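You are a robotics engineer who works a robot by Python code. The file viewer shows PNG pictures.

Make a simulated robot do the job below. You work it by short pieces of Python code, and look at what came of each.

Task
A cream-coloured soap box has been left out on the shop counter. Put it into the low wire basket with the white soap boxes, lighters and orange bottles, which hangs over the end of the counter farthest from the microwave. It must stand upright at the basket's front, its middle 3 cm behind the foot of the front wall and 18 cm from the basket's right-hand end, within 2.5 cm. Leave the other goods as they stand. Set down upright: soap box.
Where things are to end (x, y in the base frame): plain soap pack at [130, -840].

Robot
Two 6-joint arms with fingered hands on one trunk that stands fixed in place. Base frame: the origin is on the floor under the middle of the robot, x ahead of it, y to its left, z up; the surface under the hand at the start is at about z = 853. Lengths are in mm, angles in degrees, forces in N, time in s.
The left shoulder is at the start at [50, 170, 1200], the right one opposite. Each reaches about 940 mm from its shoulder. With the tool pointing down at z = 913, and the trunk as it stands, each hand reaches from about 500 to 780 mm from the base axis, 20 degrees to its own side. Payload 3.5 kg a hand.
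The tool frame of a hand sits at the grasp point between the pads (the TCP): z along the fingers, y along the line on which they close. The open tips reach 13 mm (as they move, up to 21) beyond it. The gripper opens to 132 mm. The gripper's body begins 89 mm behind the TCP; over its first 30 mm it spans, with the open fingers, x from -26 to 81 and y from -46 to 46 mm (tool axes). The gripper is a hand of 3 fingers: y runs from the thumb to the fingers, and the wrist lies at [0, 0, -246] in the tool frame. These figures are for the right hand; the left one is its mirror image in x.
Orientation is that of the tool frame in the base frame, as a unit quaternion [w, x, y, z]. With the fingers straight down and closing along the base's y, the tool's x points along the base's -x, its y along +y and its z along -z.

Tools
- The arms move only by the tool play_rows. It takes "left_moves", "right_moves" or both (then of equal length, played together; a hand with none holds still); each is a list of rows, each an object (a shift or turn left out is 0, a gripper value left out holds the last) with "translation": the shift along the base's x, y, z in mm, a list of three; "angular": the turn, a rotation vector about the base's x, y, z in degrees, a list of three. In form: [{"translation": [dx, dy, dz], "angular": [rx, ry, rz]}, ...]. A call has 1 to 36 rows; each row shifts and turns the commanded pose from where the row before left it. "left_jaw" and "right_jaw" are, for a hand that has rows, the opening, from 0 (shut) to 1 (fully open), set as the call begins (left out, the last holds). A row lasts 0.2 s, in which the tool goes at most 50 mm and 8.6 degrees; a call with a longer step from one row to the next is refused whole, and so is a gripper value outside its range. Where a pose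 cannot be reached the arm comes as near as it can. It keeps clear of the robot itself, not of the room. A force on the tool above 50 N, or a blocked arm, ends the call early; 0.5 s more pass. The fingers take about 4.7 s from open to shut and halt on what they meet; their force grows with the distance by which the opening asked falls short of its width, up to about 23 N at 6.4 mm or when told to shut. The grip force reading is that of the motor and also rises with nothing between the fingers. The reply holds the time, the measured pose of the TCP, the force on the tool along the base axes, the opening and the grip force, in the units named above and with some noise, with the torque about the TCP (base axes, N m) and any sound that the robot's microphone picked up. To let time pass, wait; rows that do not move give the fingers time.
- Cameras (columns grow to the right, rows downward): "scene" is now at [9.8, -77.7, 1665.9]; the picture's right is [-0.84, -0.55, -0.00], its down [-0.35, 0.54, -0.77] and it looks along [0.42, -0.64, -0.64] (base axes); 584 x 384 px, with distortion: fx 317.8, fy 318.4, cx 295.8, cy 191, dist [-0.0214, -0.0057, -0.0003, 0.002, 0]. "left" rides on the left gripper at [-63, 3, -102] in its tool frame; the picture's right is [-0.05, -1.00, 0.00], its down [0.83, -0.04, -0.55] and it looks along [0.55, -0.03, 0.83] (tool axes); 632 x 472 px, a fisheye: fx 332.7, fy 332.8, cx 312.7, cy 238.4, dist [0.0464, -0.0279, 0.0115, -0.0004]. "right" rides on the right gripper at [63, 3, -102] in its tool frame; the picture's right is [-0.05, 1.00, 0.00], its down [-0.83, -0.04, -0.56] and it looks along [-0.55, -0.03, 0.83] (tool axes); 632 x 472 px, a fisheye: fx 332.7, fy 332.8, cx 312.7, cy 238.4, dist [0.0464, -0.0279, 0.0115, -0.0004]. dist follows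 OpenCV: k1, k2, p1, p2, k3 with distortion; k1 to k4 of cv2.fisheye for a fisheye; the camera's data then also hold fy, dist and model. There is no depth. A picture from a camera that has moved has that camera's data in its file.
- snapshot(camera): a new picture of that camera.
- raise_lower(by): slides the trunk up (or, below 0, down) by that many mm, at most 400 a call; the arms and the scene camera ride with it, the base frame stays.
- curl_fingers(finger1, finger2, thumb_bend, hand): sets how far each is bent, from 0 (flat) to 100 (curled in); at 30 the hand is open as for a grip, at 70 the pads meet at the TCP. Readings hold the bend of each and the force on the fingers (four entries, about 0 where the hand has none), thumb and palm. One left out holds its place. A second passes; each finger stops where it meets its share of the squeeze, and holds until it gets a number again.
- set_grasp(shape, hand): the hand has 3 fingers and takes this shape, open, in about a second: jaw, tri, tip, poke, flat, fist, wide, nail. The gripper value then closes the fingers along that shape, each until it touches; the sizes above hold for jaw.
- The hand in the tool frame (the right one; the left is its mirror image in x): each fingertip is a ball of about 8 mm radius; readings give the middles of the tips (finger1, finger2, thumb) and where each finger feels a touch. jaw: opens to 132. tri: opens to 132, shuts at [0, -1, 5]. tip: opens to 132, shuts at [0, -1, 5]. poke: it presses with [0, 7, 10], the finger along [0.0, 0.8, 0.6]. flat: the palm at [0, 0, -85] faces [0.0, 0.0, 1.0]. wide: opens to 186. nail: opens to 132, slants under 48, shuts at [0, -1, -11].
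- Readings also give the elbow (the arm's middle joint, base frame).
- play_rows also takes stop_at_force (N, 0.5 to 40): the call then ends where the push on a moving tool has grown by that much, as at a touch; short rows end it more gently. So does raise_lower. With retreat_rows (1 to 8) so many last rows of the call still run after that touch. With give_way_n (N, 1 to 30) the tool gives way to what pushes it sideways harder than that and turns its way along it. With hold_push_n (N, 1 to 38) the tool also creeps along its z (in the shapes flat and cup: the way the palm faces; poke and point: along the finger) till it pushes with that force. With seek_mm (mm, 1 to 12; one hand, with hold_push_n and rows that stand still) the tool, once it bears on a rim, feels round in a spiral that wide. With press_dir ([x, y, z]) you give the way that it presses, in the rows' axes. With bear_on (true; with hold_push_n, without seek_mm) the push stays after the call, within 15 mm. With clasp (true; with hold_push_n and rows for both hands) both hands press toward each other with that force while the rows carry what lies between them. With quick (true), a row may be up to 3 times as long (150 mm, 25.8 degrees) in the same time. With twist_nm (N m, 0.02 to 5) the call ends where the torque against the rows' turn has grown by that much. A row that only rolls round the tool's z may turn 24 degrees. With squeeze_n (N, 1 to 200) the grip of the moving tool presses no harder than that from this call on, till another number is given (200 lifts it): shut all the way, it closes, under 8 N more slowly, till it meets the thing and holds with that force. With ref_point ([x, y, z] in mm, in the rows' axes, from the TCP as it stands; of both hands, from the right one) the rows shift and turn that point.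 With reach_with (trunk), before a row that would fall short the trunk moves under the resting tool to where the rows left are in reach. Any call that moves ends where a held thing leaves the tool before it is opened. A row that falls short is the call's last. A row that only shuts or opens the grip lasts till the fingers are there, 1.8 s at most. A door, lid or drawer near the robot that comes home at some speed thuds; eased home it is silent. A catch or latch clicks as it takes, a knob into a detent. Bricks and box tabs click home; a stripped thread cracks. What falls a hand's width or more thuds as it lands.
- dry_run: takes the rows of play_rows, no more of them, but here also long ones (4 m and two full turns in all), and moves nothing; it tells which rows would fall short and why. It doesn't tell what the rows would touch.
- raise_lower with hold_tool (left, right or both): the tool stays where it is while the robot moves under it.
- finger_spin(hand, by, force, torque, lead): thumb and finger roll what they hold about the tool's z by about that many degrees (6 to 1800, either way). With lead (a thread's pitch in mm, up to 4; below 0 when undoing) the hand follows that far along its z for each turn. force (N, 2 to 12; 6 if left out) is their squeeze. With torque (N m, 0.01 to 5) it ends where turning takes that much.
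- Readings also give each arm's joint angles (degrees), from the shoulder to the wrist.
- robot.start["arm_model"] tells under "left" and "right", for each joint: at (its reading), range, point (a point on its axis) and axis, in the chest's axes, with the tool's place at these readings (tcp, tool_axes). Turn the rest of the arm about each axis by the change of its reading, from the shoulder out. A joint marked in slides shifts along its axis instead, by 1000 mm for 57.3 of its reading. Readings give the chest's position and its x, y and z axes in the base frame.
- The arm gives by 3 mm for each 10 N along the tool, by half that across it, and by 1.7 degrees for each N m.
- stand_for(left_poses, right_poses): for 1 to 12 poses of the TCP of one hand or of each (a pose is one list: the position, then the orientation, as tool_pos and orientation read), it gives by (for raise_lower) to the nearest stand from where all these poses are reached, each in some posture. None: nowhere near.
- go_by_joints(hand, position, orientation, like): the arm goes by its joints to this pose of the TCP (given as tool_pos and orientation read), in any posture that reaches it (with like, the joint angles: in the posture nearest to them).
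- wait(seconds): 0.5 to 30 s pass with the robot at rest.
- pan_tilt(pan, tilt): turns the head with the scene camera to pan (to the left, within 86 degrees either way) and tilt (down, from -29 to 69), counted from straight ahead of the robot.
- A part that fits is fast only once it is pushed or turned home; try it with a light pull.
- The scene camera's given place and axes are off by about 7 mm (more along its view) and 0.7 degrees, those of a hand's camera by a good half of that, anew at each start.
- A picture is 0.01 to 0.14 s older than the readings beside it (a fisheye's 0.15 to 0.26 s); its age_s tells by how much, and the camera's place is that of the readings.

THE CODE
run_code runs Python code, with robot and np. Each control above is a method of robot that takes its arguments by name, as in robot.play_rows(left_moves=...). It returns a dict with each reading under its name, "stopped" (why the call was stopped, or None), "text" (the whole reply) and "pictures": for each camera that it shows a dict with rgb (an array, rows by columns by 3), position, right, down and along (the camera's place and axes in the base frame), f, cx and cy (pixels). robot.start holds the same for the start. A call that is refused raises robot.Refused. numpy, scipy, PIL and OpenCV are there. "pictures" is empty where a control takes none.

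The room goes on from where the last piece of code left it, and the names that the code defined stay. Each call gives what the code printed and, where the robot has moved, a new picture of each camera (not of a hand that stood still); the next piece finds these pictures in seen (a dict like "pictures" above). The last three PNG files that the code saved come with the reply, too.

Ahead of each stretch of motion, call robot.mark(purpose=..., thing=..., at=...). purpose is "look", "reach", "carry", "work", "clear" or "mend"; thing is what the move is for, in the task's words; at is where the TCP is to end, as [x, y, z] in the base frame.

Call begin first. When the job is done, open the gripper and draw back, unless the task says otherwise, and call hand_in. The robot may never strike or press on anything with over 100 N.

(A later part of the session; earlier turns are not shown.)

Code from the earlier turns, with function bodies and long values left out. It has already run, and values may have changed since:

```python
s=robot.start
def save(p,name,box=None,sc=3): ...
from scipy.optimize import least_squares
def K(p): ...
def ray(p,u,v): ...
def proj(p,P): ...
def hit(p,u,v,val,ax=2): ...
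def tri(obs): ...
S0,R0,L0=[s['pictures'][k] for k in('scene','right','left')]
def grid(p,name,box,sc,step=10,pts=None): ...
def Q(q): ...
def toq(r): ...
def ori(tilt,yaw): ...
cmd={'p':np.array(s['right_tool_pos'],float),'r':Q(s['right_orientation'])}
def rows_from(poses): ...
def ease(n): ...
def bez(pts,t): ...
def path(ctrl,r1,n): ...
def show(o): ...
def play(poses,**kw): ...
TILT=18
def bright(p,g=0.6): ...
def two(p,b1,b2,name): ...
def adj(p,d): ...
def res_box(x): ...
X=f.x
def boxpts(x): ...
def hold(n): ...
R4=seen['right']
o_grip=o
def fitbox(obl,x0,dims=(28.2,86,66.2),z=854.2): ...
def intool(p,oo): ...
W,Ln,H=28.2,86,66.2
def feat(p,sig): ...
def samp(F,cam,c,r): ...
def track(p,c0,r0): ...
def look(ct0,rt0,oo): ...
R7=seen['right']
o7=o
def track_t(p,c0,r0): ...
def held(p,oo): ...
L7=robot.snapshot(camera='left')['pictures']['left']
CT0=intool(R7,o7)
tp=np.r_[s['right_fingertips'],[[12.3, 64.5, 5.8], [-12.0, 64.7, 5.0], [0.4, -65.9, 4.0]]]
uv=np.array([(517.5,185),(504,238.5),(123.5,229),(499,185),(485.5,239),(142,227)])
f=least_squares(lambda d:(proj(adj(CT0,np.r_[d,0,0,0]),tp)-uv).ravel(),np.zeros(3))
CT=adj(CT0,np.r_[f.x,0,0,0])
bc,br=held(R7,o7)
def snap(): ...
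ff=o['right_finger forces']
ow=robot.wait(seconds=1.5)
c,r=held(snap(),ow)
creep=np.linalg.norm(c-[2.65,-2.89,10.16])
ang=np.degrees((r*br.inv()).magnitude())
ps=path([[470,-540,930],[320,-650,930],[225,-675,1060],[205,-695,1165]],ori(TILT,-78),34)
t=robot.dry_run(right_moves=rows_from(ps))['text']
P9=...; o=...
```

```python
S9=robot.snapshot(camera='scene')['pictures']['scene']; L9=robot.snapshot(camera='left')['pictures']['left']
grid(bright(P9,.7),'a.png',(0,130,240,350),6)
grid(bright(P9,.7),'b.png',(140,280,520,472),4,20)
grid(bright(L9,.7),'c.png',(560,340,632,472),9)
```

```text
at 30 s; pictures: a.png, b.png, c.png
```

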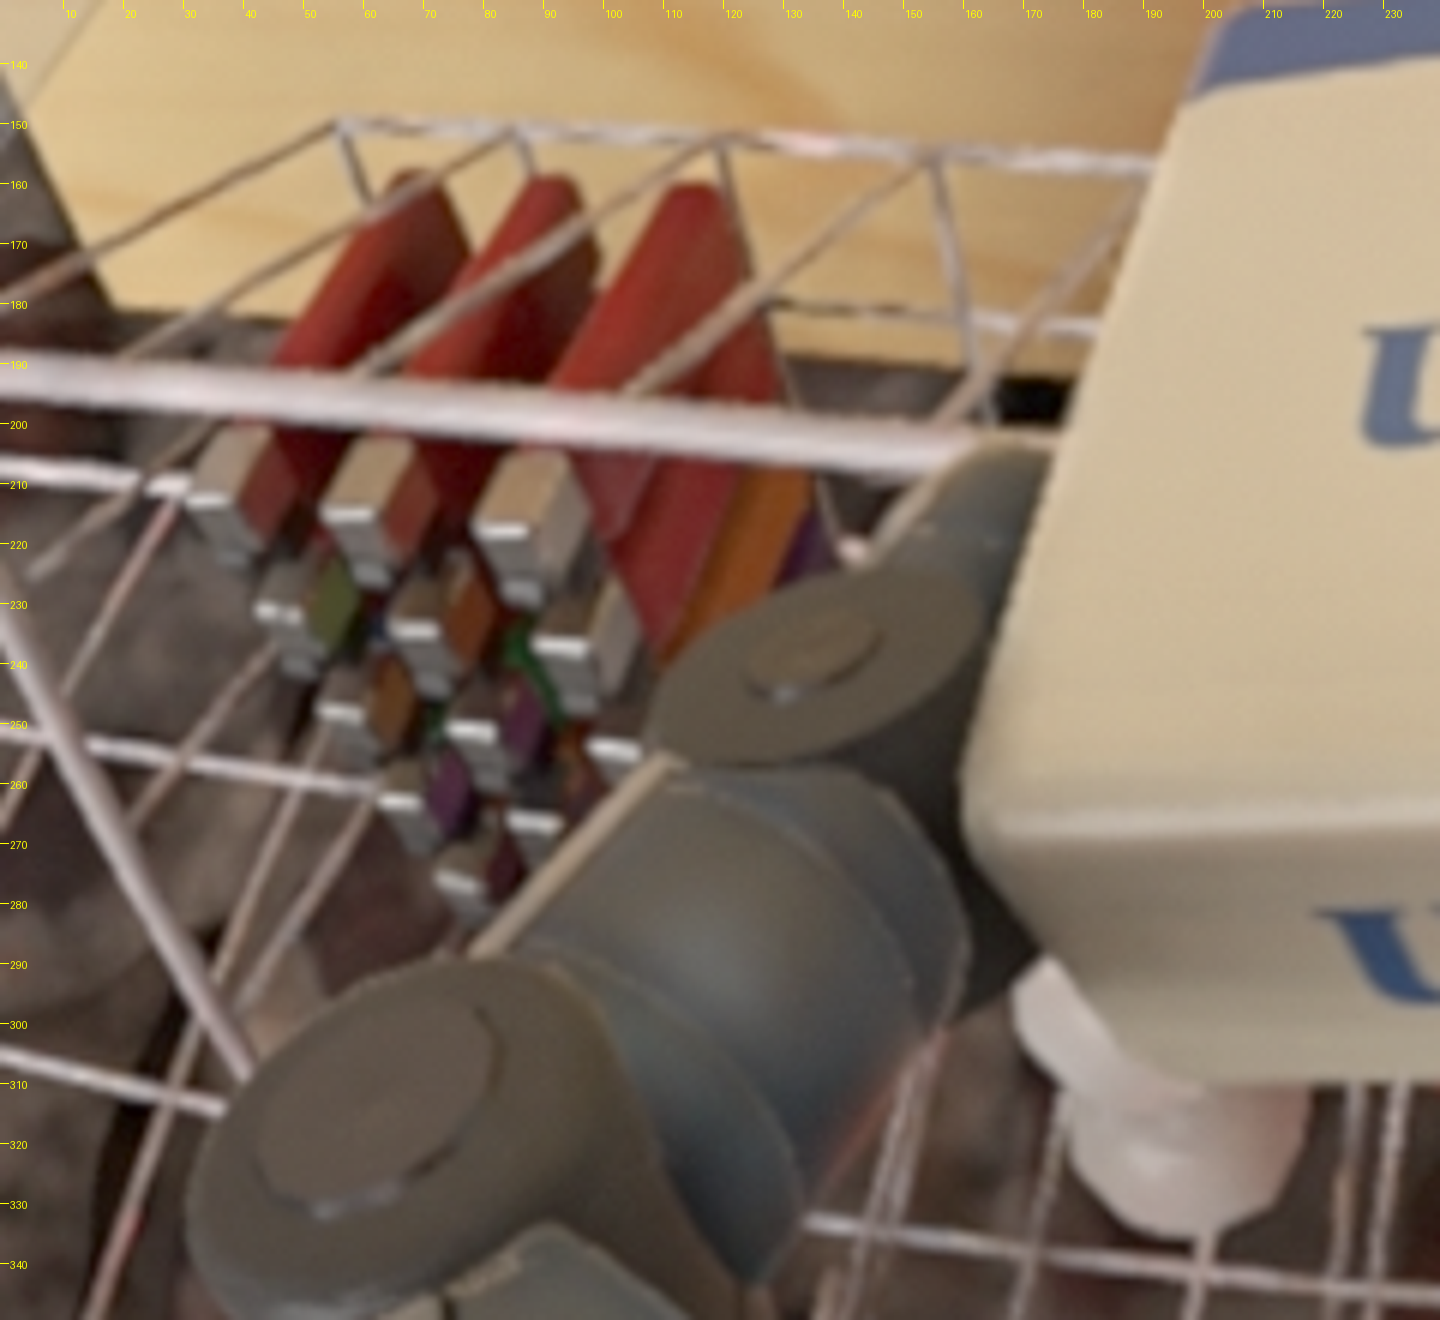

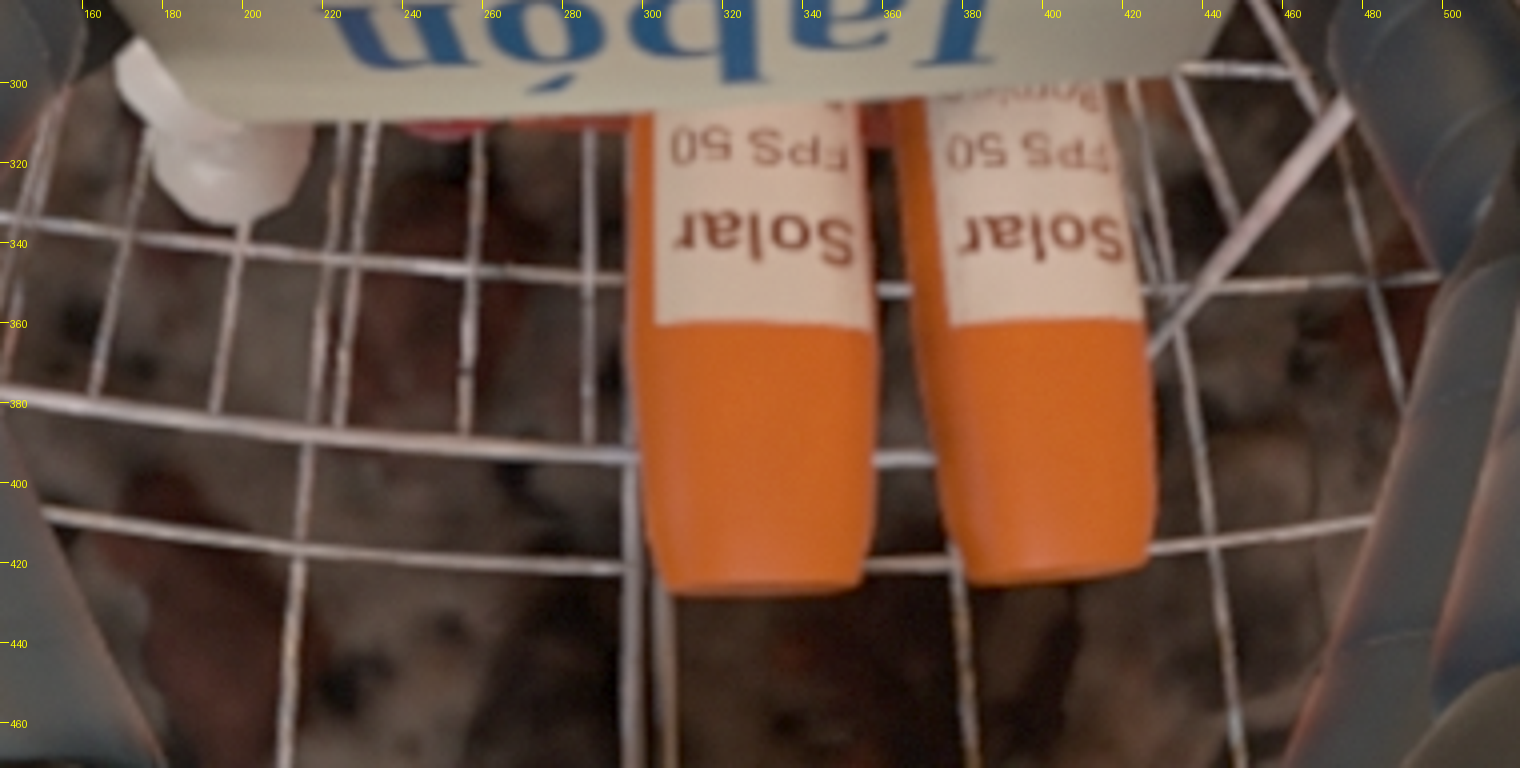

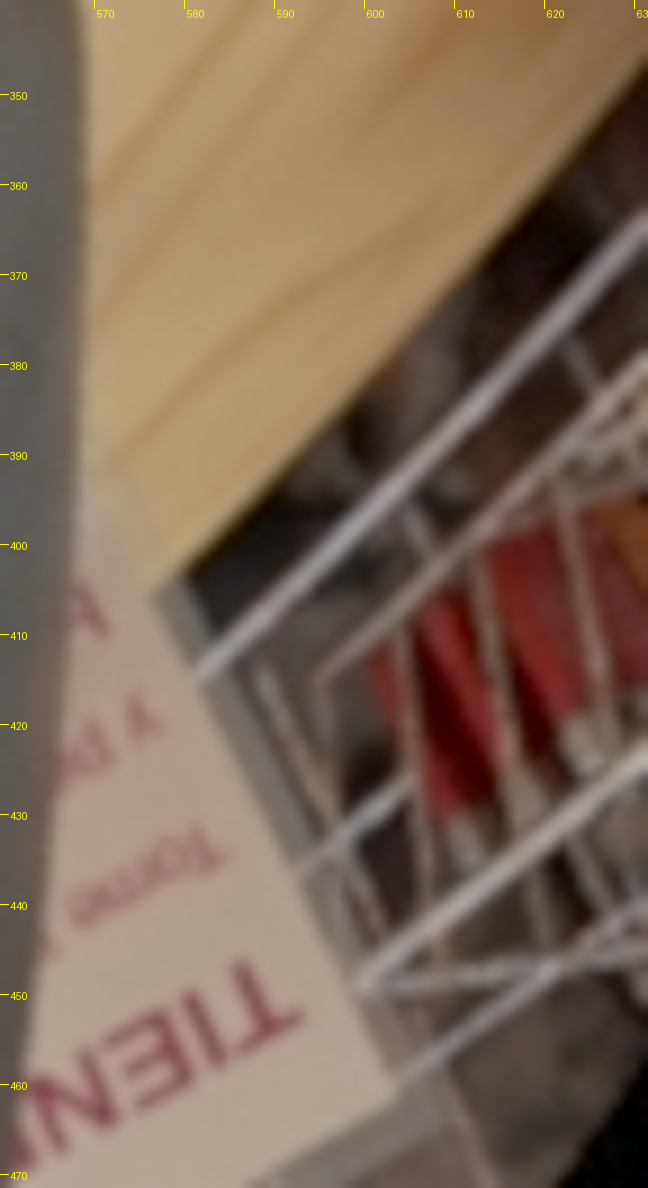

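```python
nodes=[('S',S0,11,317.5,186.5),('S',S0,8,349.3,199),('S',S0,7,360.7,203.5),('S',S0,6,373,208.2),('S',S0,5,385,213),('S',S0,4,397.5,218.3),('S',S0,3,410.2,224),('S',S0,2,423.7,229.5),
('R',P9,0,55.5,150),('R',P9,1,85,151),('R',P9,2,119,153),('R',P9,3,155,155),('L',L0,0,595,415),('L',L0,1,603.5,407),('L',L0,2,612,399.5),('L',L0,3,621,390.5),('R',R0,11,32,159),('R',R0,10,19,121.5),('R',R0,9,8.5,80.5)]
def res_all(x):
    r=list(res_box(x[:25])); d=dict(R=x[0:6],S=x[6:12],L=x[12:18]); x0,sp,yf,zf,xr0,xr1,yr,zr=x[25:33]
    for c,p,i,u,v in nodes: r+=list((proj(adj(p,d[c]),[x0+i*sp,yf,zf])[0]-[u,v])/1.0)
    for c,p,xx,u,v in [('S',S0,xr1,310.8,167),('S',S0,xr0,466.5,225.5),('L',L0,xr0,599.5,449),('R',P9,x[33],0,192.5),('R',P9,x[34],80,198.5),('R',P9,x[35],150,205.5),('L',L0,x[36],631,423)]:
        r+=list((proj(adj(p,d[c]),[xx,yr,zr])[0]-[u,v])/1.0)
    for P,ob in [(x[37:40],[('R',P9,331,426),('S',S0,379,123.5)]),(x[40:43],[('R',P9,403,422),('S',S0,355,117.5)])]:
        for c,p,u,v in ob: r+=list((proj(adj(p,d[c]),P)[0]-[u,v])/1.5)
    return np.array(r)
f=least_squares(res_all,np.r_[X,-45,39.7,-815,992,-55,405,-782,1087,0,80,140,80,250,-940,1170,320,-940,1170]); Y=f.x
print(Y[:6],Y[6:12],Y[12:18],Y[18:25]); print('foot',Y[25:29],'rim',Y[29:33],'bottles',Y[37:]); print(f.cost,np.abs(f.fun).max()); print(np.sqrt(np.diag(np.linalg.inv(f.jac.T@f.jac)))[25:33])
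s0=adj(S0,Y[6:12]); p9=adj(P9,Y[:6]); l0=adj(L0,Y[12:18]); zf=Y[28]+2
print('rear white head',tri([(p9,197,314),(s0,418,169)]),'front white',tri([(p9,196,290),(s0,412,179)]),'red',tri([(p9,250,286),(s0,393,174)]))
print('lighter top',tri([(p9,84,218),(s0,433.7,208.8)]))
for n,(u,v) in dict(white_front=(405,204),red_front=(388,196),soapFR=(346.5,196)).items(): print(n,hit(s0,u,v,zf))
print('sign',tri([(s0,448,218.5),(l0,603,461)]))
b=hit(s0,491,156,Y[29],0); print('back rim',b, [ (y,hit(s0,410,134,y,1)[2],hit(p9,256,390,y,1)[2]) for y in (-1030,-1050,-1070)])
for yb in (-1030,-1050,-1070):
    b=hit(s0,453,24,yb,1); fr=hit(s0,416,77,b[0],0); print('upper',b,fr,hit(s0,405,114,fr[1]-32,1))
```

```text
[-3.79 -2.07 11.32 -0.14  0.27 -0.19] [ 2.49  0.99  3.96 -0.31  0.6  -0.1 ] [ 0.49  3.44  5.76 -0.01 -0.09  0.15] [ 527.65 -397.7   853.95   -0.21   28.18   86.12   66.55]
foot [ -45.69   39.4  -816.03  988.79] rim [ -57.47  398.69 -783.24 1083.35] bottles [ 264.44 -954.85 1197.14  340.24 -950.17 1197.29]
21.279901055490313 2.039387178016767
[2.54 0.34 2.97 2.95 3.1  3.94 3.92 3.37]
rear white head (array([ 116.9, -965.2, 1078.6]), [0.3, 0.3]) front white (array([ 119.8, -918.7, 1070.7]), [2.3, 2.3]) red (array([ 176.6, -912.8, 1066.3]), [0.6, 0.6])
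lighter top (array([  28.6, -822.7, 1067.5]), [1.3, 1.3])
white_front [ 113.08 -888.73  990.79]
red_front [ 171.56 -896.18  990.79]
soapFR [ 284.07 -822.7   990.79]
sign (array([ -11.1, -730.2, 1127.8]), [0.1, 0.1])
back rim [  -57.47 -1030.78  1154.87] [(-1030, np.float64(1151.2591426664283), np.float64(1146.0395348293828)), (-1050, np.float64(1140.4818729986916), np.float64(1141.7749495906896)), (-1070, np.float64(1129.7046033309548), np.float64(1137.5103643519965))]
upper [  147.43 -1030.    1476.28] [ 147.43 -751.6  1427.08] [ 157.94 -783.6  1329.16]
upper [  150.35 -1050.    1472.36] [ 150.35 -765.73 1422.12] [ 160.93 -797.73 1322.45]
upper [  153.27 -1070.    1468.43] [ 153.27 -779.86 1417.15] [ 163.93 -811.86 1315.75]
at 30 s; pictures: none, as the robot has not moved
```

```python
from scipy.interpolate import PchipInterpolator
def spline(way,n):
    way=np.array(way,float); d=np.r_[0,np.cumsum(np.linalg.norm(np.diff(way[:,:3],axis=0),axis=1))]; d/=d[-1]
    f=PchipInterpolator(d,way); return [(w[:3],ori(w[3],w[4])) for w in f(ease(n))]
def seg(a,b,n=120): return np.linspace(a,b,n)
def cyl(x,y,r,z0,z1):
    a,z=np.meshgrid(np.linspace(0,6.28,24),np.linspace(z0,z1,25)); return np.c_[x+r*np.cos(a.ravel()),y+r*np.sin(a.ravel()),z.ravel()]
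OB={'rim':seg([-57,-783,1083],[399,-783,1083],300),'wall':np.vstack([seg([-46+39.4*i,-816,989],[-57+41.5*i,-783,1083],30) for i in range(12)]),
'deo':np.r_[cyl(117,-912,21,990,1093),cyl(175,-913,21,990,1090)],'bottle':cyl(264,-952,33,990,1197),'lighters':np.vstack([seg([36,-820,z],[36,-960,z],30) for z in range(990,1076,5)]),
'soap':np.vstack([seg([284,-820,z],[284,-930,z],30) for z in range(990,1061,5)]),
'upper':np.vstack([seg([158+i*10,-786,1325],[147+i*10,-753,1425],25) for i in range(32)]+[seg([158+i*10,-786,1322],[158+i*10,-1030,1322],50) for i in range(32)]),
'sign':seg([42,-682,853],[0,-742,1145]),'strip':np.vstack([seg([75,y,1190],[75,y,1600],60) for y in (-890,-920,-950)])}
def dbox(P,lo,hi): return np.linalg.norm(np.maximum(0,np.maximum(np.array(lo)-P,P-np.array(hi))),axis=1).min()
def clear(ps,withbox=True):
    best={}
    for i,(T,Rt) in enumerate(ps):
        for k,P in OB.items():
            L=Rt.inv().apply(P-T)
            d={'fingers':dbox(L,[-23,35,-90],[23,72,14]),'thumb':dbox(L,[-12,-76,-90],[12,-35,14]),'body':dbox(L,[-28,-46,-140],[81,46,-89]),'neck':dbox(L,[-38,-42,-246],[38,42,-140]),'wrist':np.linalg.norm(L-[0,0,-246],axis=1).min()-42}
            if withbox: d['box']=dbox(br.inv().apply(L-bc),[-W/2,-Ln/2,-H/2-2],[W/2,Ln/2,H/2])
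            for a,v in d.items():
                if v<best.get((k,a),(1e9,))[0]: best[(k,a)]=(round(float(v),1),i)
    print(sorted([(v,k) for k,v in best.items() if v[0]<45]))
way=[list(cmd['p'])+[18,-78],[148,-755,1160,24,-87],[135,-803,1145,28,-90.3],[134,-826,1105,26,-90.3],[134,-839,1068,20.5,-90.3],[134,-843,1048,18,-90.3]]
ps=spline(way,24); clear(ps); clear([(np.array([134,-843,1033.]),ori(18,-90.3))])
print(robot.dry_run(right_moves=rows_from(ps))['text'])
```

```text
[((4.7, 19), ('upper', 'wrist')), ((5.7, 18), ('upper', 'neck')), ((17.1, 23), ('wall', 'box')), ((20.5, 11), ('rim', 'box')), ((21.9, 17), ('lighters', 'thumb')), ((22.0, 23), ('wall', 'fingers')), ((22.7, 23), ('deo', 'fingers')), ((23.4, 23), ('rim', 'fingers')), ((32.4, 23), ('wall', 'thumb')), ((33.3, 23), ('deo', 'box')), ((33.9, 23), ('rim', 'thumb')), ((35.4, 23), ('deo', 'thumb')), ((37.1, 23), ('rim', 'body')), ((37.1, 23), ('wall', 'body'))]
[((13.3, 0), ('wall', 'box')), ((17.0, 0), ('wall', 'fingers')), ((18.8, 0), ('rim', 'fingers')), ((20.8, 0), ('upper', 'wrist')), ((21.9, 0), ('lighters', 'thumb')), ((22.7, 0), ('deo', 'fingers')), ((22.8, 0), ('rim', 'body')), ((22.9, 0), ('wall', 'body')), ((27.4, 0), ('wall', 'thumb')), ((29.2, 0), ('rim', 'thumb')), ((33.3, 0), ('deo', 'box')), ((35.4, 0), ('deo', 'thumb')), ((43.4, 0), ('upper', 'neck'))]
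every row is in reach
right fingertips at the last pose, as now bent (base frame): [[182.0, -833.0, 1039.0], [183.0, -856.0, 1045.0], [81.0, -844.0, 1044.0]]
at 30 s; pictures: scene
```

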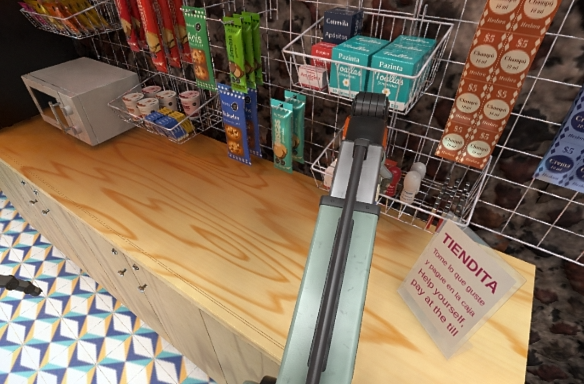

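```python
way=[list(cmd['p'])+[18,-78],[148,-755,1160,25,-87],[134,-802,1145,30,-90.3],[133,-824,1108,29.5,-90.3],[133,-835,1075,25,-90.3],[133,-842,1045,18.6,-90.3]]
ps=spline(way,26); clear(ps)
print([ (i,p.round(0).tolist()) for i,(p,_) in enumerate(ps) if 10<i<20])
t=robot.dry_run(right_moves=rows_from(ps))['text']
if 'fall short' not in t:
    robot.mark(purpose='carry',thing='soap box',at=[133,-843,1035])
    ps1=spline(way[:3]+[[133,-818,1122,30,-90.3]],17); clear(ps1)
    o=play(ps1); P10=snap(); o10=o; held(P10,o)
```

```text
[((13.0, 24), ('upper', 'wrist')), ((15.6, 25), ('wall', 'box')), ((18.9, 20), ('upper', 'neck')), ((20.2, 12), ('rim', 'box')), ((20.2, 21), ('rim', 'fingers')), ((20.2, 25), ('wall', 'fingers')), ((20.9, 19), ('lighters', 'thumb')), ((23.6, 25), ('deo', 'fingers')), ((30.6, 25), ('wall', 'thumb')), ((30.7, 21), ('rim', 'thumb')), ((34.1, 25), ('deo', 'box')), ((34.1, 25), ('rim', 'body')), ((34.1, 25), ('wall', 'body')), ((36.6, 25), ('deo', 'thumb'))]
[(11, [139.0, -778.0, 1155.0]), (12, [136.0, -792.0, 1150.0]), (13, [134.0, -803.0, 1144.0]), (14, [133.0, -811.0, 1135.0]), (15, [133.0, -818.0, 1122.0]), (16, [133.0, -823.0, 1109.0]), (17, [133.0, -828.0, 1098.0]), (18, [133.0, -832.0, 1087.0]), (19, [133.0, -834.0, 1077.0])]
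[((20.0, 11), ('rim', 'box')), ((20.2, 11), ('wall', 'box')), ((27.1, 16), ('rim', 'fingers')), ((27.2, 16), ('wall', 'fingers')), ((33.6, 14), ('upper', 'neck')), ((36.2, 16), ('lighters', 'thumb')), ((37.5, 16), ('rim', 'thumb')), ((37.6, 16), ('wall', 'thumb')), ((43.7, 16), ('upper', 'wrist'))]
stopped None
clock 34.6
right_tool_pos [132.9, -817.7, 1121.3]
right_orientation [0.183, 0.683, 0.682, -0.186]
right_wrist_force [-0.2, -0.6, -1.5]
right_ft_torque [0.02, 0.01, -0.03]
right_opening 81.4
right_grip_force 4.7
right_shape jaw
right_bend [46.0, 46.0, 44.0]
right_finger forces [2.7, 2.0, 0.0, 0.0, 4.6, 0.0]
right_fingertips [[11.8, 47.3, 4.7], [-12.2, 47.4, 6.3], [0.7, -54.3, 3.4]]
right_touch [[11.2, 40.9, 5.6], [-12.0, 40.8, 4.4], [0.3, -47.2, 3.9]]
right_joint angles [80.9, 104.3, 0.0, 7.2, -5.0, -74.4, -80.8]
right_elbow [118.8, -597.8, 1310.3]
chest position [0.0, -1.3, 1198.8]
fit 0.955 in tool [ 2.65 -2.9  10.36] [ 0.42  0.5  -0.58] tips [[-10.1, 50.2, 3.0], [13.2, 50.1, 9.1], [-0.7, -51.5, 6.7]]
at 35 s; pictures: scene, right
```

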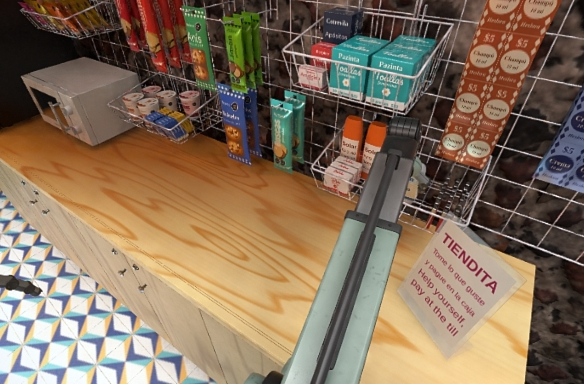

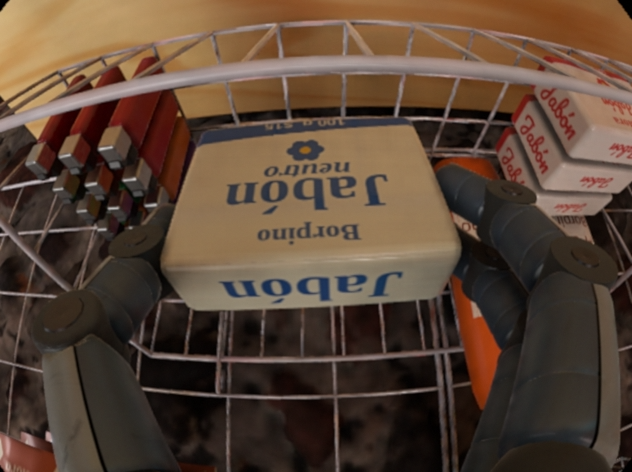

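```python
p10=adj(P10,Y[:6])
pts=[[Y[25]+i*Y[26],Y[27],Y[28]] for i in range(12)]+[[x,Y[31],Y[32]] for x in range(-40,320,30)]
print(proj(p10,pts[:12]))
grid(bright(P10,.7),'a.png',(0,0,632,260),3,20,pts=proj(p10,pts))
```

```text
[[ 56.78  71.21]
 [ 99.51  57.31]
 [150.73  43.88]
 [210.36  32.33]
 [276.55  24.31]
 [345.51  21.07]
 [412.51  22.89]
 [473.53  28.97]
 [526.42  37.83]
 [570.89  48.04]
 [607.76  58.54]
 [638.25  68.68]]
at 35 s; pictures: a.png
```

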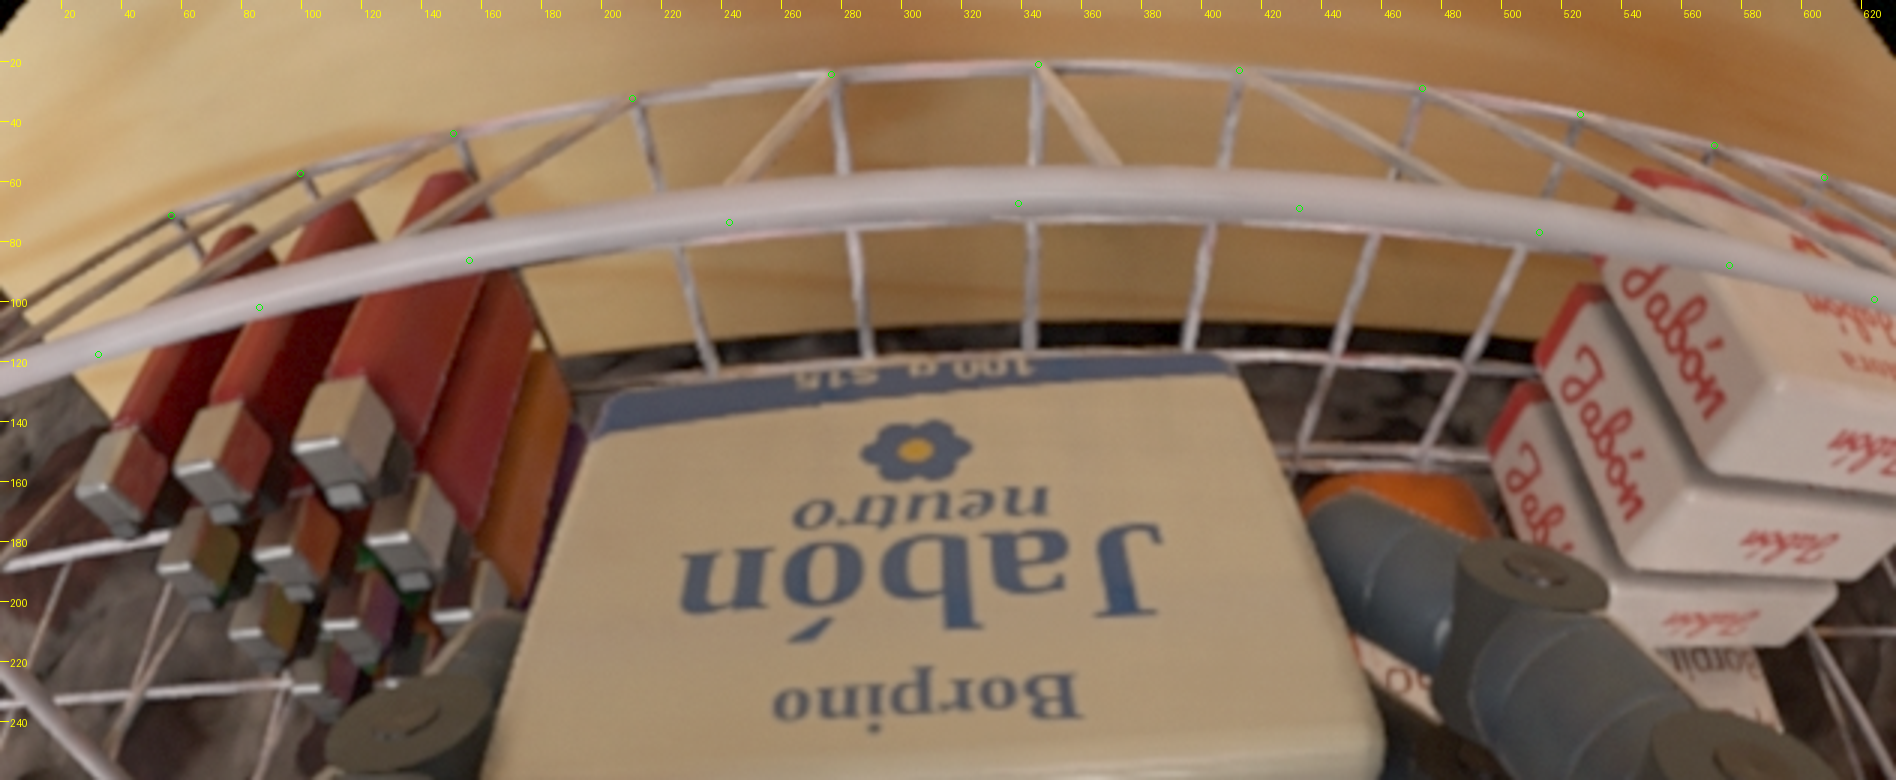

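```python
print([hit(p10,u,v,Y[28]) for u,v in [(236.5,122),(288,118),(342.5,116),(395,116),(445,118),(490,121),(432,153),(473,154)]])
way=[list(cmd['p'])+[30,-90.3],[133,-826,1102,29,-90.3],[133,-835,1074,25,-90.3],[133,-843,1042,18.2,-90.3]]
ps=spline(way,13); clear(ps)
robot.mark(purpose='carry',thing='soap box',at=[133,-843,1035])
o=play(ps,stop_at_force=3)
if o['stopped'] is None:
    p0=cmd['p'].copy()
    o=play([(p0+[0,0,-1.0*(i+1)],cmd['r']) for i in range(14)],stop_at_force=1.5)
P11=snap(); held(P11,o)
```

```text
[array([  72.26, -893.35,  988.79]), array([ 111.17, -893.31,  988.79]), array([ 151.3 , -893.68,  988.79]), array([ 190.79, -894.21,  988.79]), array([ 230.98, -895.09,  988.79]), array([ 270.94, -895.66,  988.79]), array([ 230.94, -937.52,  988.79]), array([ 270.75, -937.81,  988.79])]
[((13.9, 10), ('upper', 'wrist')), ((15.2, 12), ('wall', 'box')), ((20.0, 7), ('upper', 'neck')), ((20.0, 8), ('rim', 'fingers')), ((20.0, 12), ('wall', 'fingers')), ((20.9, 6), ('lighters', 'thumb')), ((22.6, 12), ('deo', 'fingers')), ((29.0, 0), ('rim', 'box')), ((30.4, 12), ('wall', 'thumb')), ((30.5, 8), ('rim', 'thumb')), ((31.2, 12), ('rim', 'body')), ((31.3, 12), ('wall', 'body')), ((33.4, 12), ('deo', 'box')), ((35.7, 12), ('deo', 'thumb'))]
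stopped None
clock 38.7
right_tool_pos [133.7, -843.6, 1040.6]
right_orientation [0.113, 0.699, 0.698, -0.112]
right_wrist_force [0.2, -0.3, -1.4]
right_ft_torque [-0.01, 0.0, 0.02]
right_opening 81.4
right_grip_force 4.7
right_shape jaw
right_bend [46.0, 46.0, 44.0]
right_finger forces [2.5, 2.0, 0.0, 0.1, 4.6, 0.0]
right_fingertips [[11.8, 47.3, 4.7], [-12.2, 47.4, 6.3], [0.7, -54.3, 3.4]]
right_touch [[11.7, 40.0, 5.1], [-11.2, 40.8, 5.2], [0.0, -47.1, 4.4]]
right_joint angles [82.0, 97.3, 0.0, 10.6, -2.5, -79.1, -81.8]
right_elbow [122.5, -666.7, 1263.0]
chest position [0.0, -1.4, 1198.8]
stopped stopped in row 5 (right hand): the force on the tool changed by as much as was asked; the commanded pose now lies on the row's line, as far along as the tool got
clock 40.2
right_tool_pos [134.5, -842.3, 1038.5]
right_orientation [0.113, 0.699, 0.698, -0.112]
right_wrist_force [0.3, -0.2, -0.6]
right_ft_torque [0.02, -0.06, -0.03]
right_opening 81.6
right_grip_force 4.7
right_shape jaw
right_bend [46.0, 46.0, 44.0]
right_finger forces [2.6, 2.0, 0.1, 0.0, 4.6, 0.1]
right_fingertips [[11.8, 47.3, 4.7], [-12.3, 46.9, 5.9], [0.7, -54.3, 3.4]]
right_touch [[11.3, 40.9, 5.2], [-12.2, 40.4, 5.0], [0.1, -47.3, 4.1]]
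right_joint angles [81.9, 97.1, 0.0, 10.6, -2.5, -78.9, -81.8]
right_elbow [122.0, -666.3, 1260.0]
chest position [0.0, -1.4, 1198.8]
fit 0.773 in tool [ 2.55 -2.98 10.24] [ 0.28  0.32 -0.5 ] tips [[-10.3, 50.3, 2.8], [13.0, 49.7, 9.2], [-0.6, -51.4, 6.6]]
at 40 s; pictures: scene, right
```

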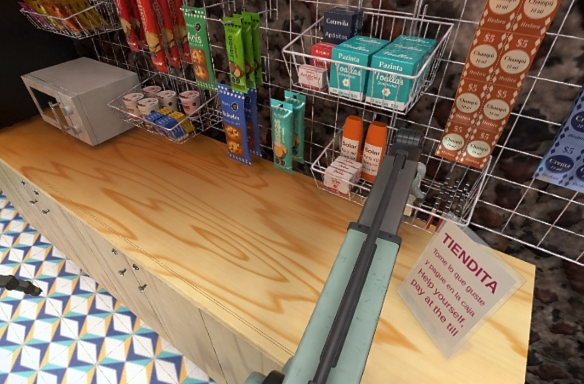

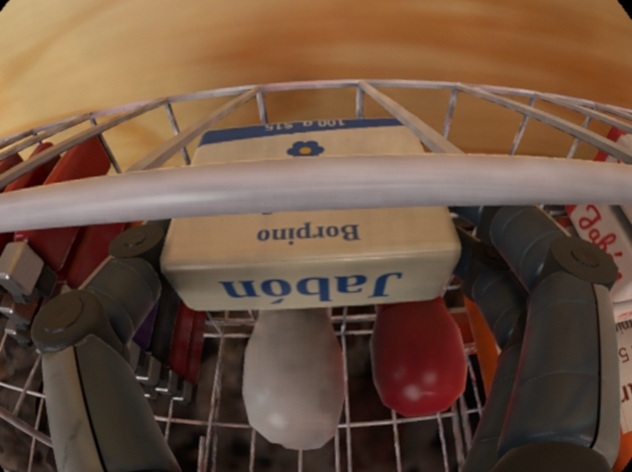

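```python
ow=robot.wait(seconds=0.6); print(ow['right_mean force'],ow['right_tool_pos'],ow['right_finger forces'])
T=np.array(ow['right_tool_pos']); Rt=Q(ow['right_orientation']); print(T+Rt.apply(bc),(Rt*br).as_euler('ZYX',degrees=True))
p11=adj(P11,Y[:6])
print(tri([(p11,259,88),(p10,277,24)]),tri([(p11,361,82),(p10,345.5,21)]), hit(p11,259,88,989),hit(p11,361,82,989),hit(p11,457,86,989),hit(p11,165,100,989))
```

```text
[0.07, 0.08, -0.26] [132.7, -842.9, 1038.6] [2.6, 2.0, 0.1, 0.0, 4.5, 0.0]
[ 129.87 -843.51 1028.34] [-89.77  -0.12  -0.52]
(array([ 114.1, -807. , 1006.2]), [0.2, 0.2]) (array([ 151.2, -816.3,  987.4]), [0.5, 0.5]) [ 110.93 -815.52  989.  ] [ 150.63 -815.05  989.  ] [ 190.59 -815.48  989.  ] [  71.   -815.52  989.  ]
at 41 s; pictures: scene
```

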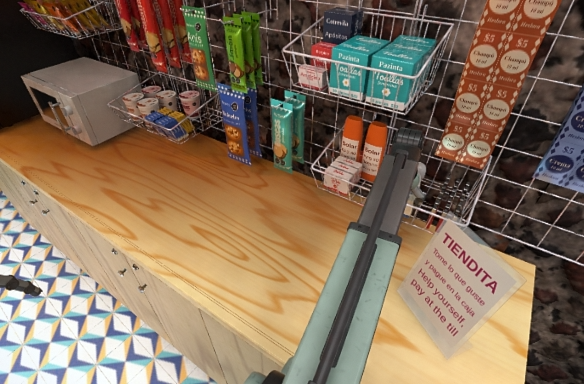

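```python
robot.mark(purpose='clear',thing='soap box',at=[190,-660,1165])
cmd['p']=np.array([133.3,-843,1038.5]); cmd['r']=ori(18.2,-90.3)
o=play([(cmd['p']+[0,0,-0.5],cmd['r'])]*5,right_jaw=110/132)
P12=snap(); held(P12,o)
```

```text
stopped None
clock 43.0
right_tool_pos [132.7, -842.5, 1038.2]
right_orientation [0.113, 0.699, 0.698, -0.112]
right_wrist_force [0.5, -0.5, 0.3]
right_mean force [0.32, -0.08, 0.35]
right_ft_torque [0.0, 0.02, -0.01]
right_opening 110.6
right_grip_force 0.1
right_shape jaw
right_bend [37.0, 37.0, 37.0]
right_finger forces [0.1, 0.0, 0.1, 0.0, 0.0, 0.0]
right_fingertips [[12.3, 63.5, 4.4], [-11.9, 63.0, 6.1], [-0.2, -63.8, 4.3]]
right_joint angles [81.9, 97.0, 0.0, 10.6, -2.6, -78.9, -81.8]
right_elbow [122.0, -664.2, 1262.5]
chest position [0.0, -1.3, 1198.9]
fit 0.761 in tool [ 2.51 -3.14 10.41] [ 0.03  0.6  -0.08] tips [[-11.2, 66.6, 2.7], [12.3, 66.1, 8.8], [0.6, -60.7, 6.6]]
at 43 s; pictures: scene, right
```

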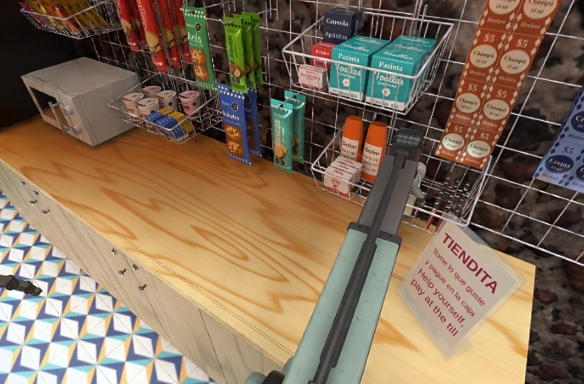

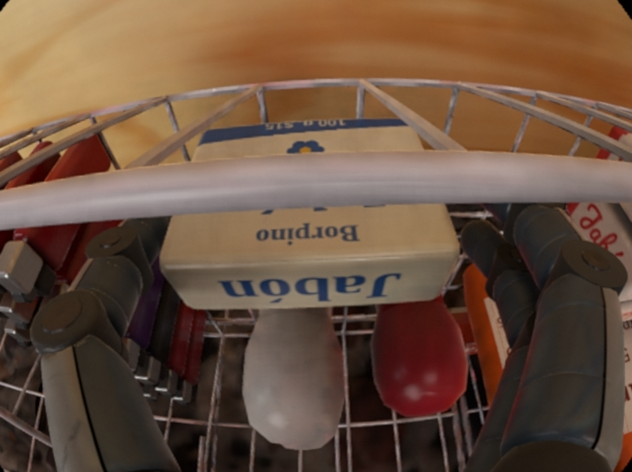

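```python
way=[list(cmd['p'])+[18.2,-90.3],[133,-834,1074,25,-90.3],[133,-820,1108,29,-90.3],[136,-790,1135,29,-90],[165,-730,1145,26,-83],[230,-675,1145,22,-72]]
ps=spline(way,19); clear(ps,False)
t=robot.dry_run(right_moves=rows_from(ps))['text']; print(t)
if 'fall short' not in t:
    robot.mark(purpose='clear',thing='soap box',at=[230,-675,1145])
    o=play(ps); print('heard' in o['text'])
    S13=robot.snapshot(camera='scene')['pictures']['scene']; P13=snap()
    grid(S13,'a.png',(300,100,500,250),8); grid(bright(P13,.8),'b.png',(0,60,632,440),3,20)
```

```text
[((16.3, 1), ('upper', 'wrist')), ((19.1, 2), ('rim', 'fingers')), ((19.2, 0), ('wall', 'fingers')), ((20.9, 3), ('lighters', 'thumb')), ((20.9, 3), ('upper', 'neck')), ((23.0, 0), ('deo', 'fingers')), ((29.2, 0), ('rim', 'body')), ((29.3, 0), ('wall', 'body')), ((29.6, 0), ('wall', 'thumb')), ((29.6, 2), ('rim', 'thumb')), ((36.0, 0), ('deo', 'thumb'))]
every row is in reach
right fingertips at the last pose, as now bent (base frame): [[287.0, -646.0, 1136.0], [294.0, -668.0, 1144.0], [170.0, -696.0, 1142.0]]
stopped None
clock 47.3
right_tool_pos [231.4, -674.3, 1146.6]
right_orientation [0.155, 0.576, 0.795, -0.114]
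right_wrist_force [0.1, -0.2, 0.2]
right_ft_torque [-0.01, 0.03, 0.0]
right_opening 110.6
right_grip_force 0.0
right_shape jaw
right_bend [37.0, 37.0, 37.0]
right_finger forces [0.0, 0.1, 0.0, 0.0, 0.0, 0.1]
right_fingertips [[12.3, 63.5, 4.4], [-11.9, 63.0, 6.1], [-0.2, -63.8, 4.3]]
right_joint angles [69.7, 111.5, 0.0, 3.2, -0.9, -89.2, -88.1]
right_elbow [169.8, -498.8, 1340.0]
chest position [0.1, -1.0, 1198.9]
False
at 47 s; pictures: scene, right, a.png, b.png
```

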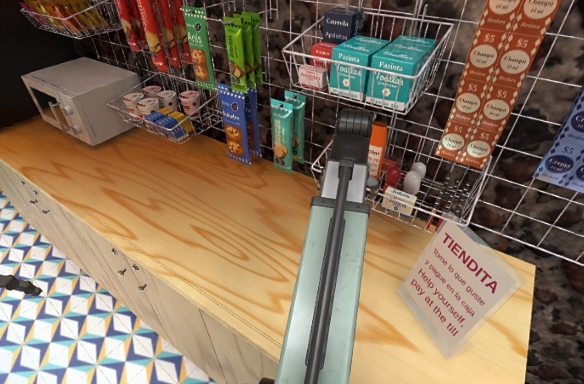

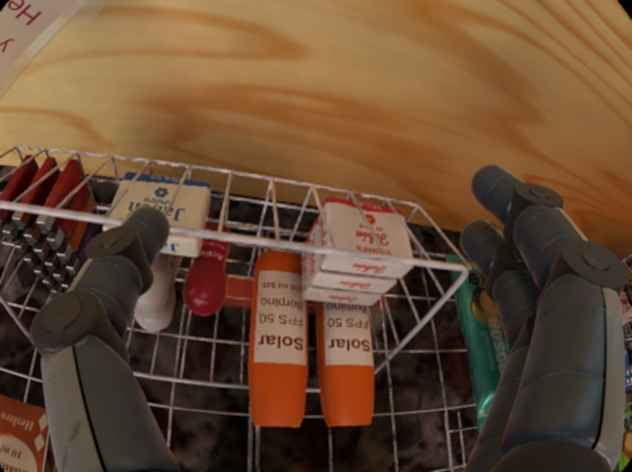

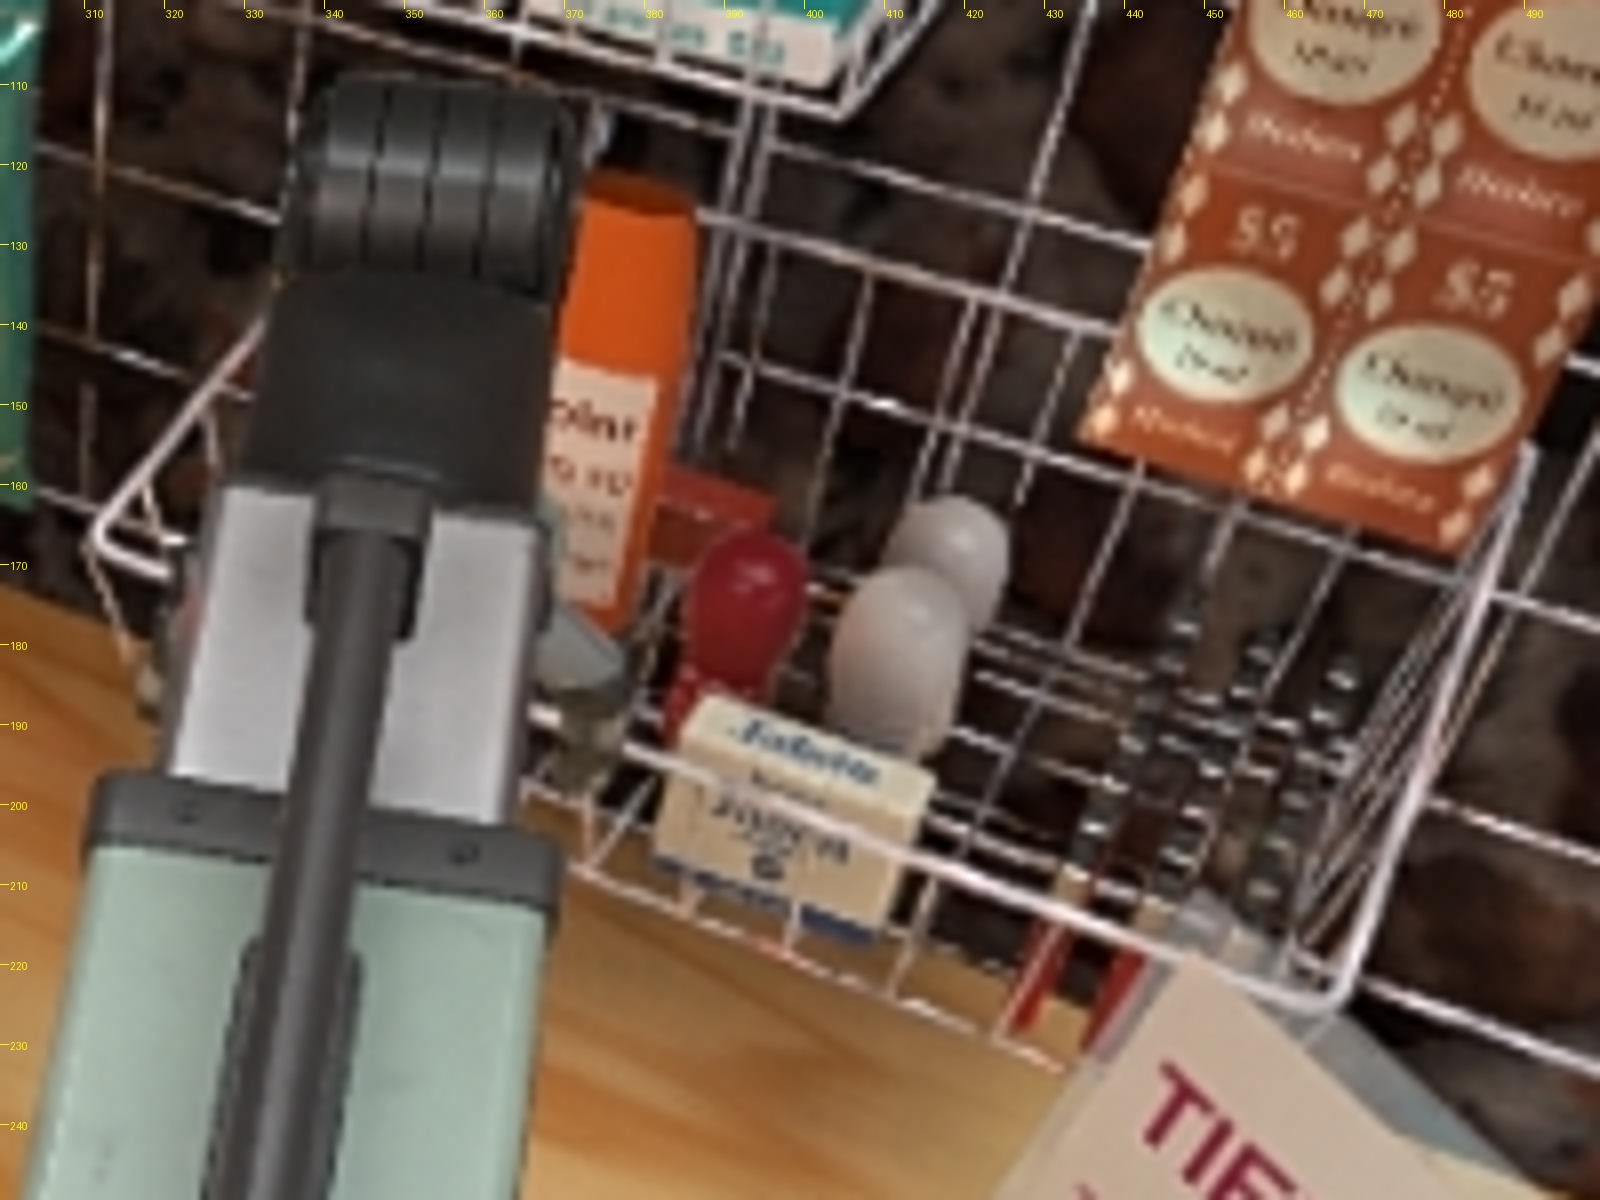

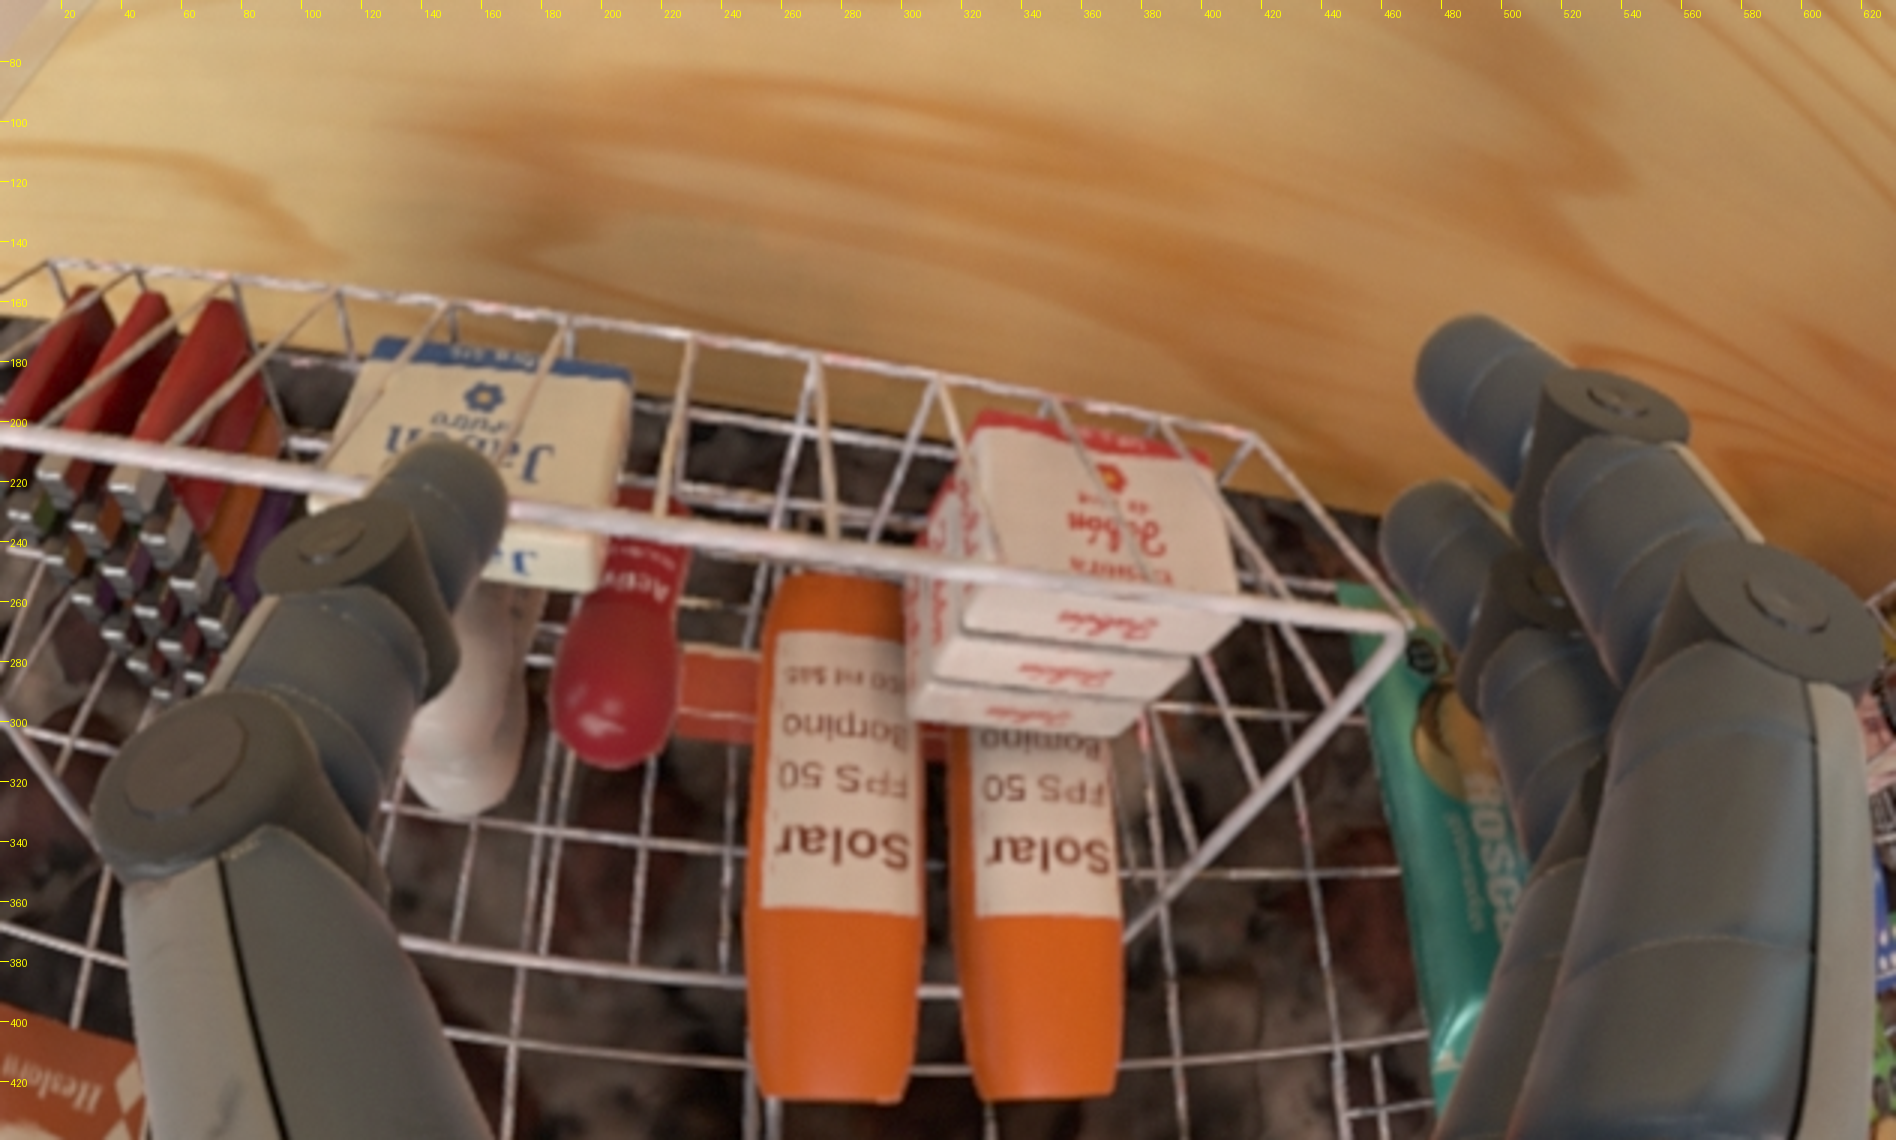

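```python
p13=adj(P13,Y[:6]); s13=adj(S13,Y[6:12])
for cam,a,b in [(p13,(124,171.5),(210,182)),(s13,(408.5,217.7),(381,207.7))]:
    m=(hit(cam,*a,992.5)+hit(cam,*b,992.5))/2-[0,W/2,0]
    print('middle',m[:2],'behind foot',round(Y[27]-m[1],1),'from right end',round(m[0]-Y[25],1))
```

```text
middle [ 128.82 -847.74] behind foot 31.7 from right end 174.5
middle [ 127.19 -845.17] behind foot 29.1 from right end 172.9
at 47 s; pictures: none, as the robot has not moved
```

Request:
hand_in()

```text
Handed in.
```

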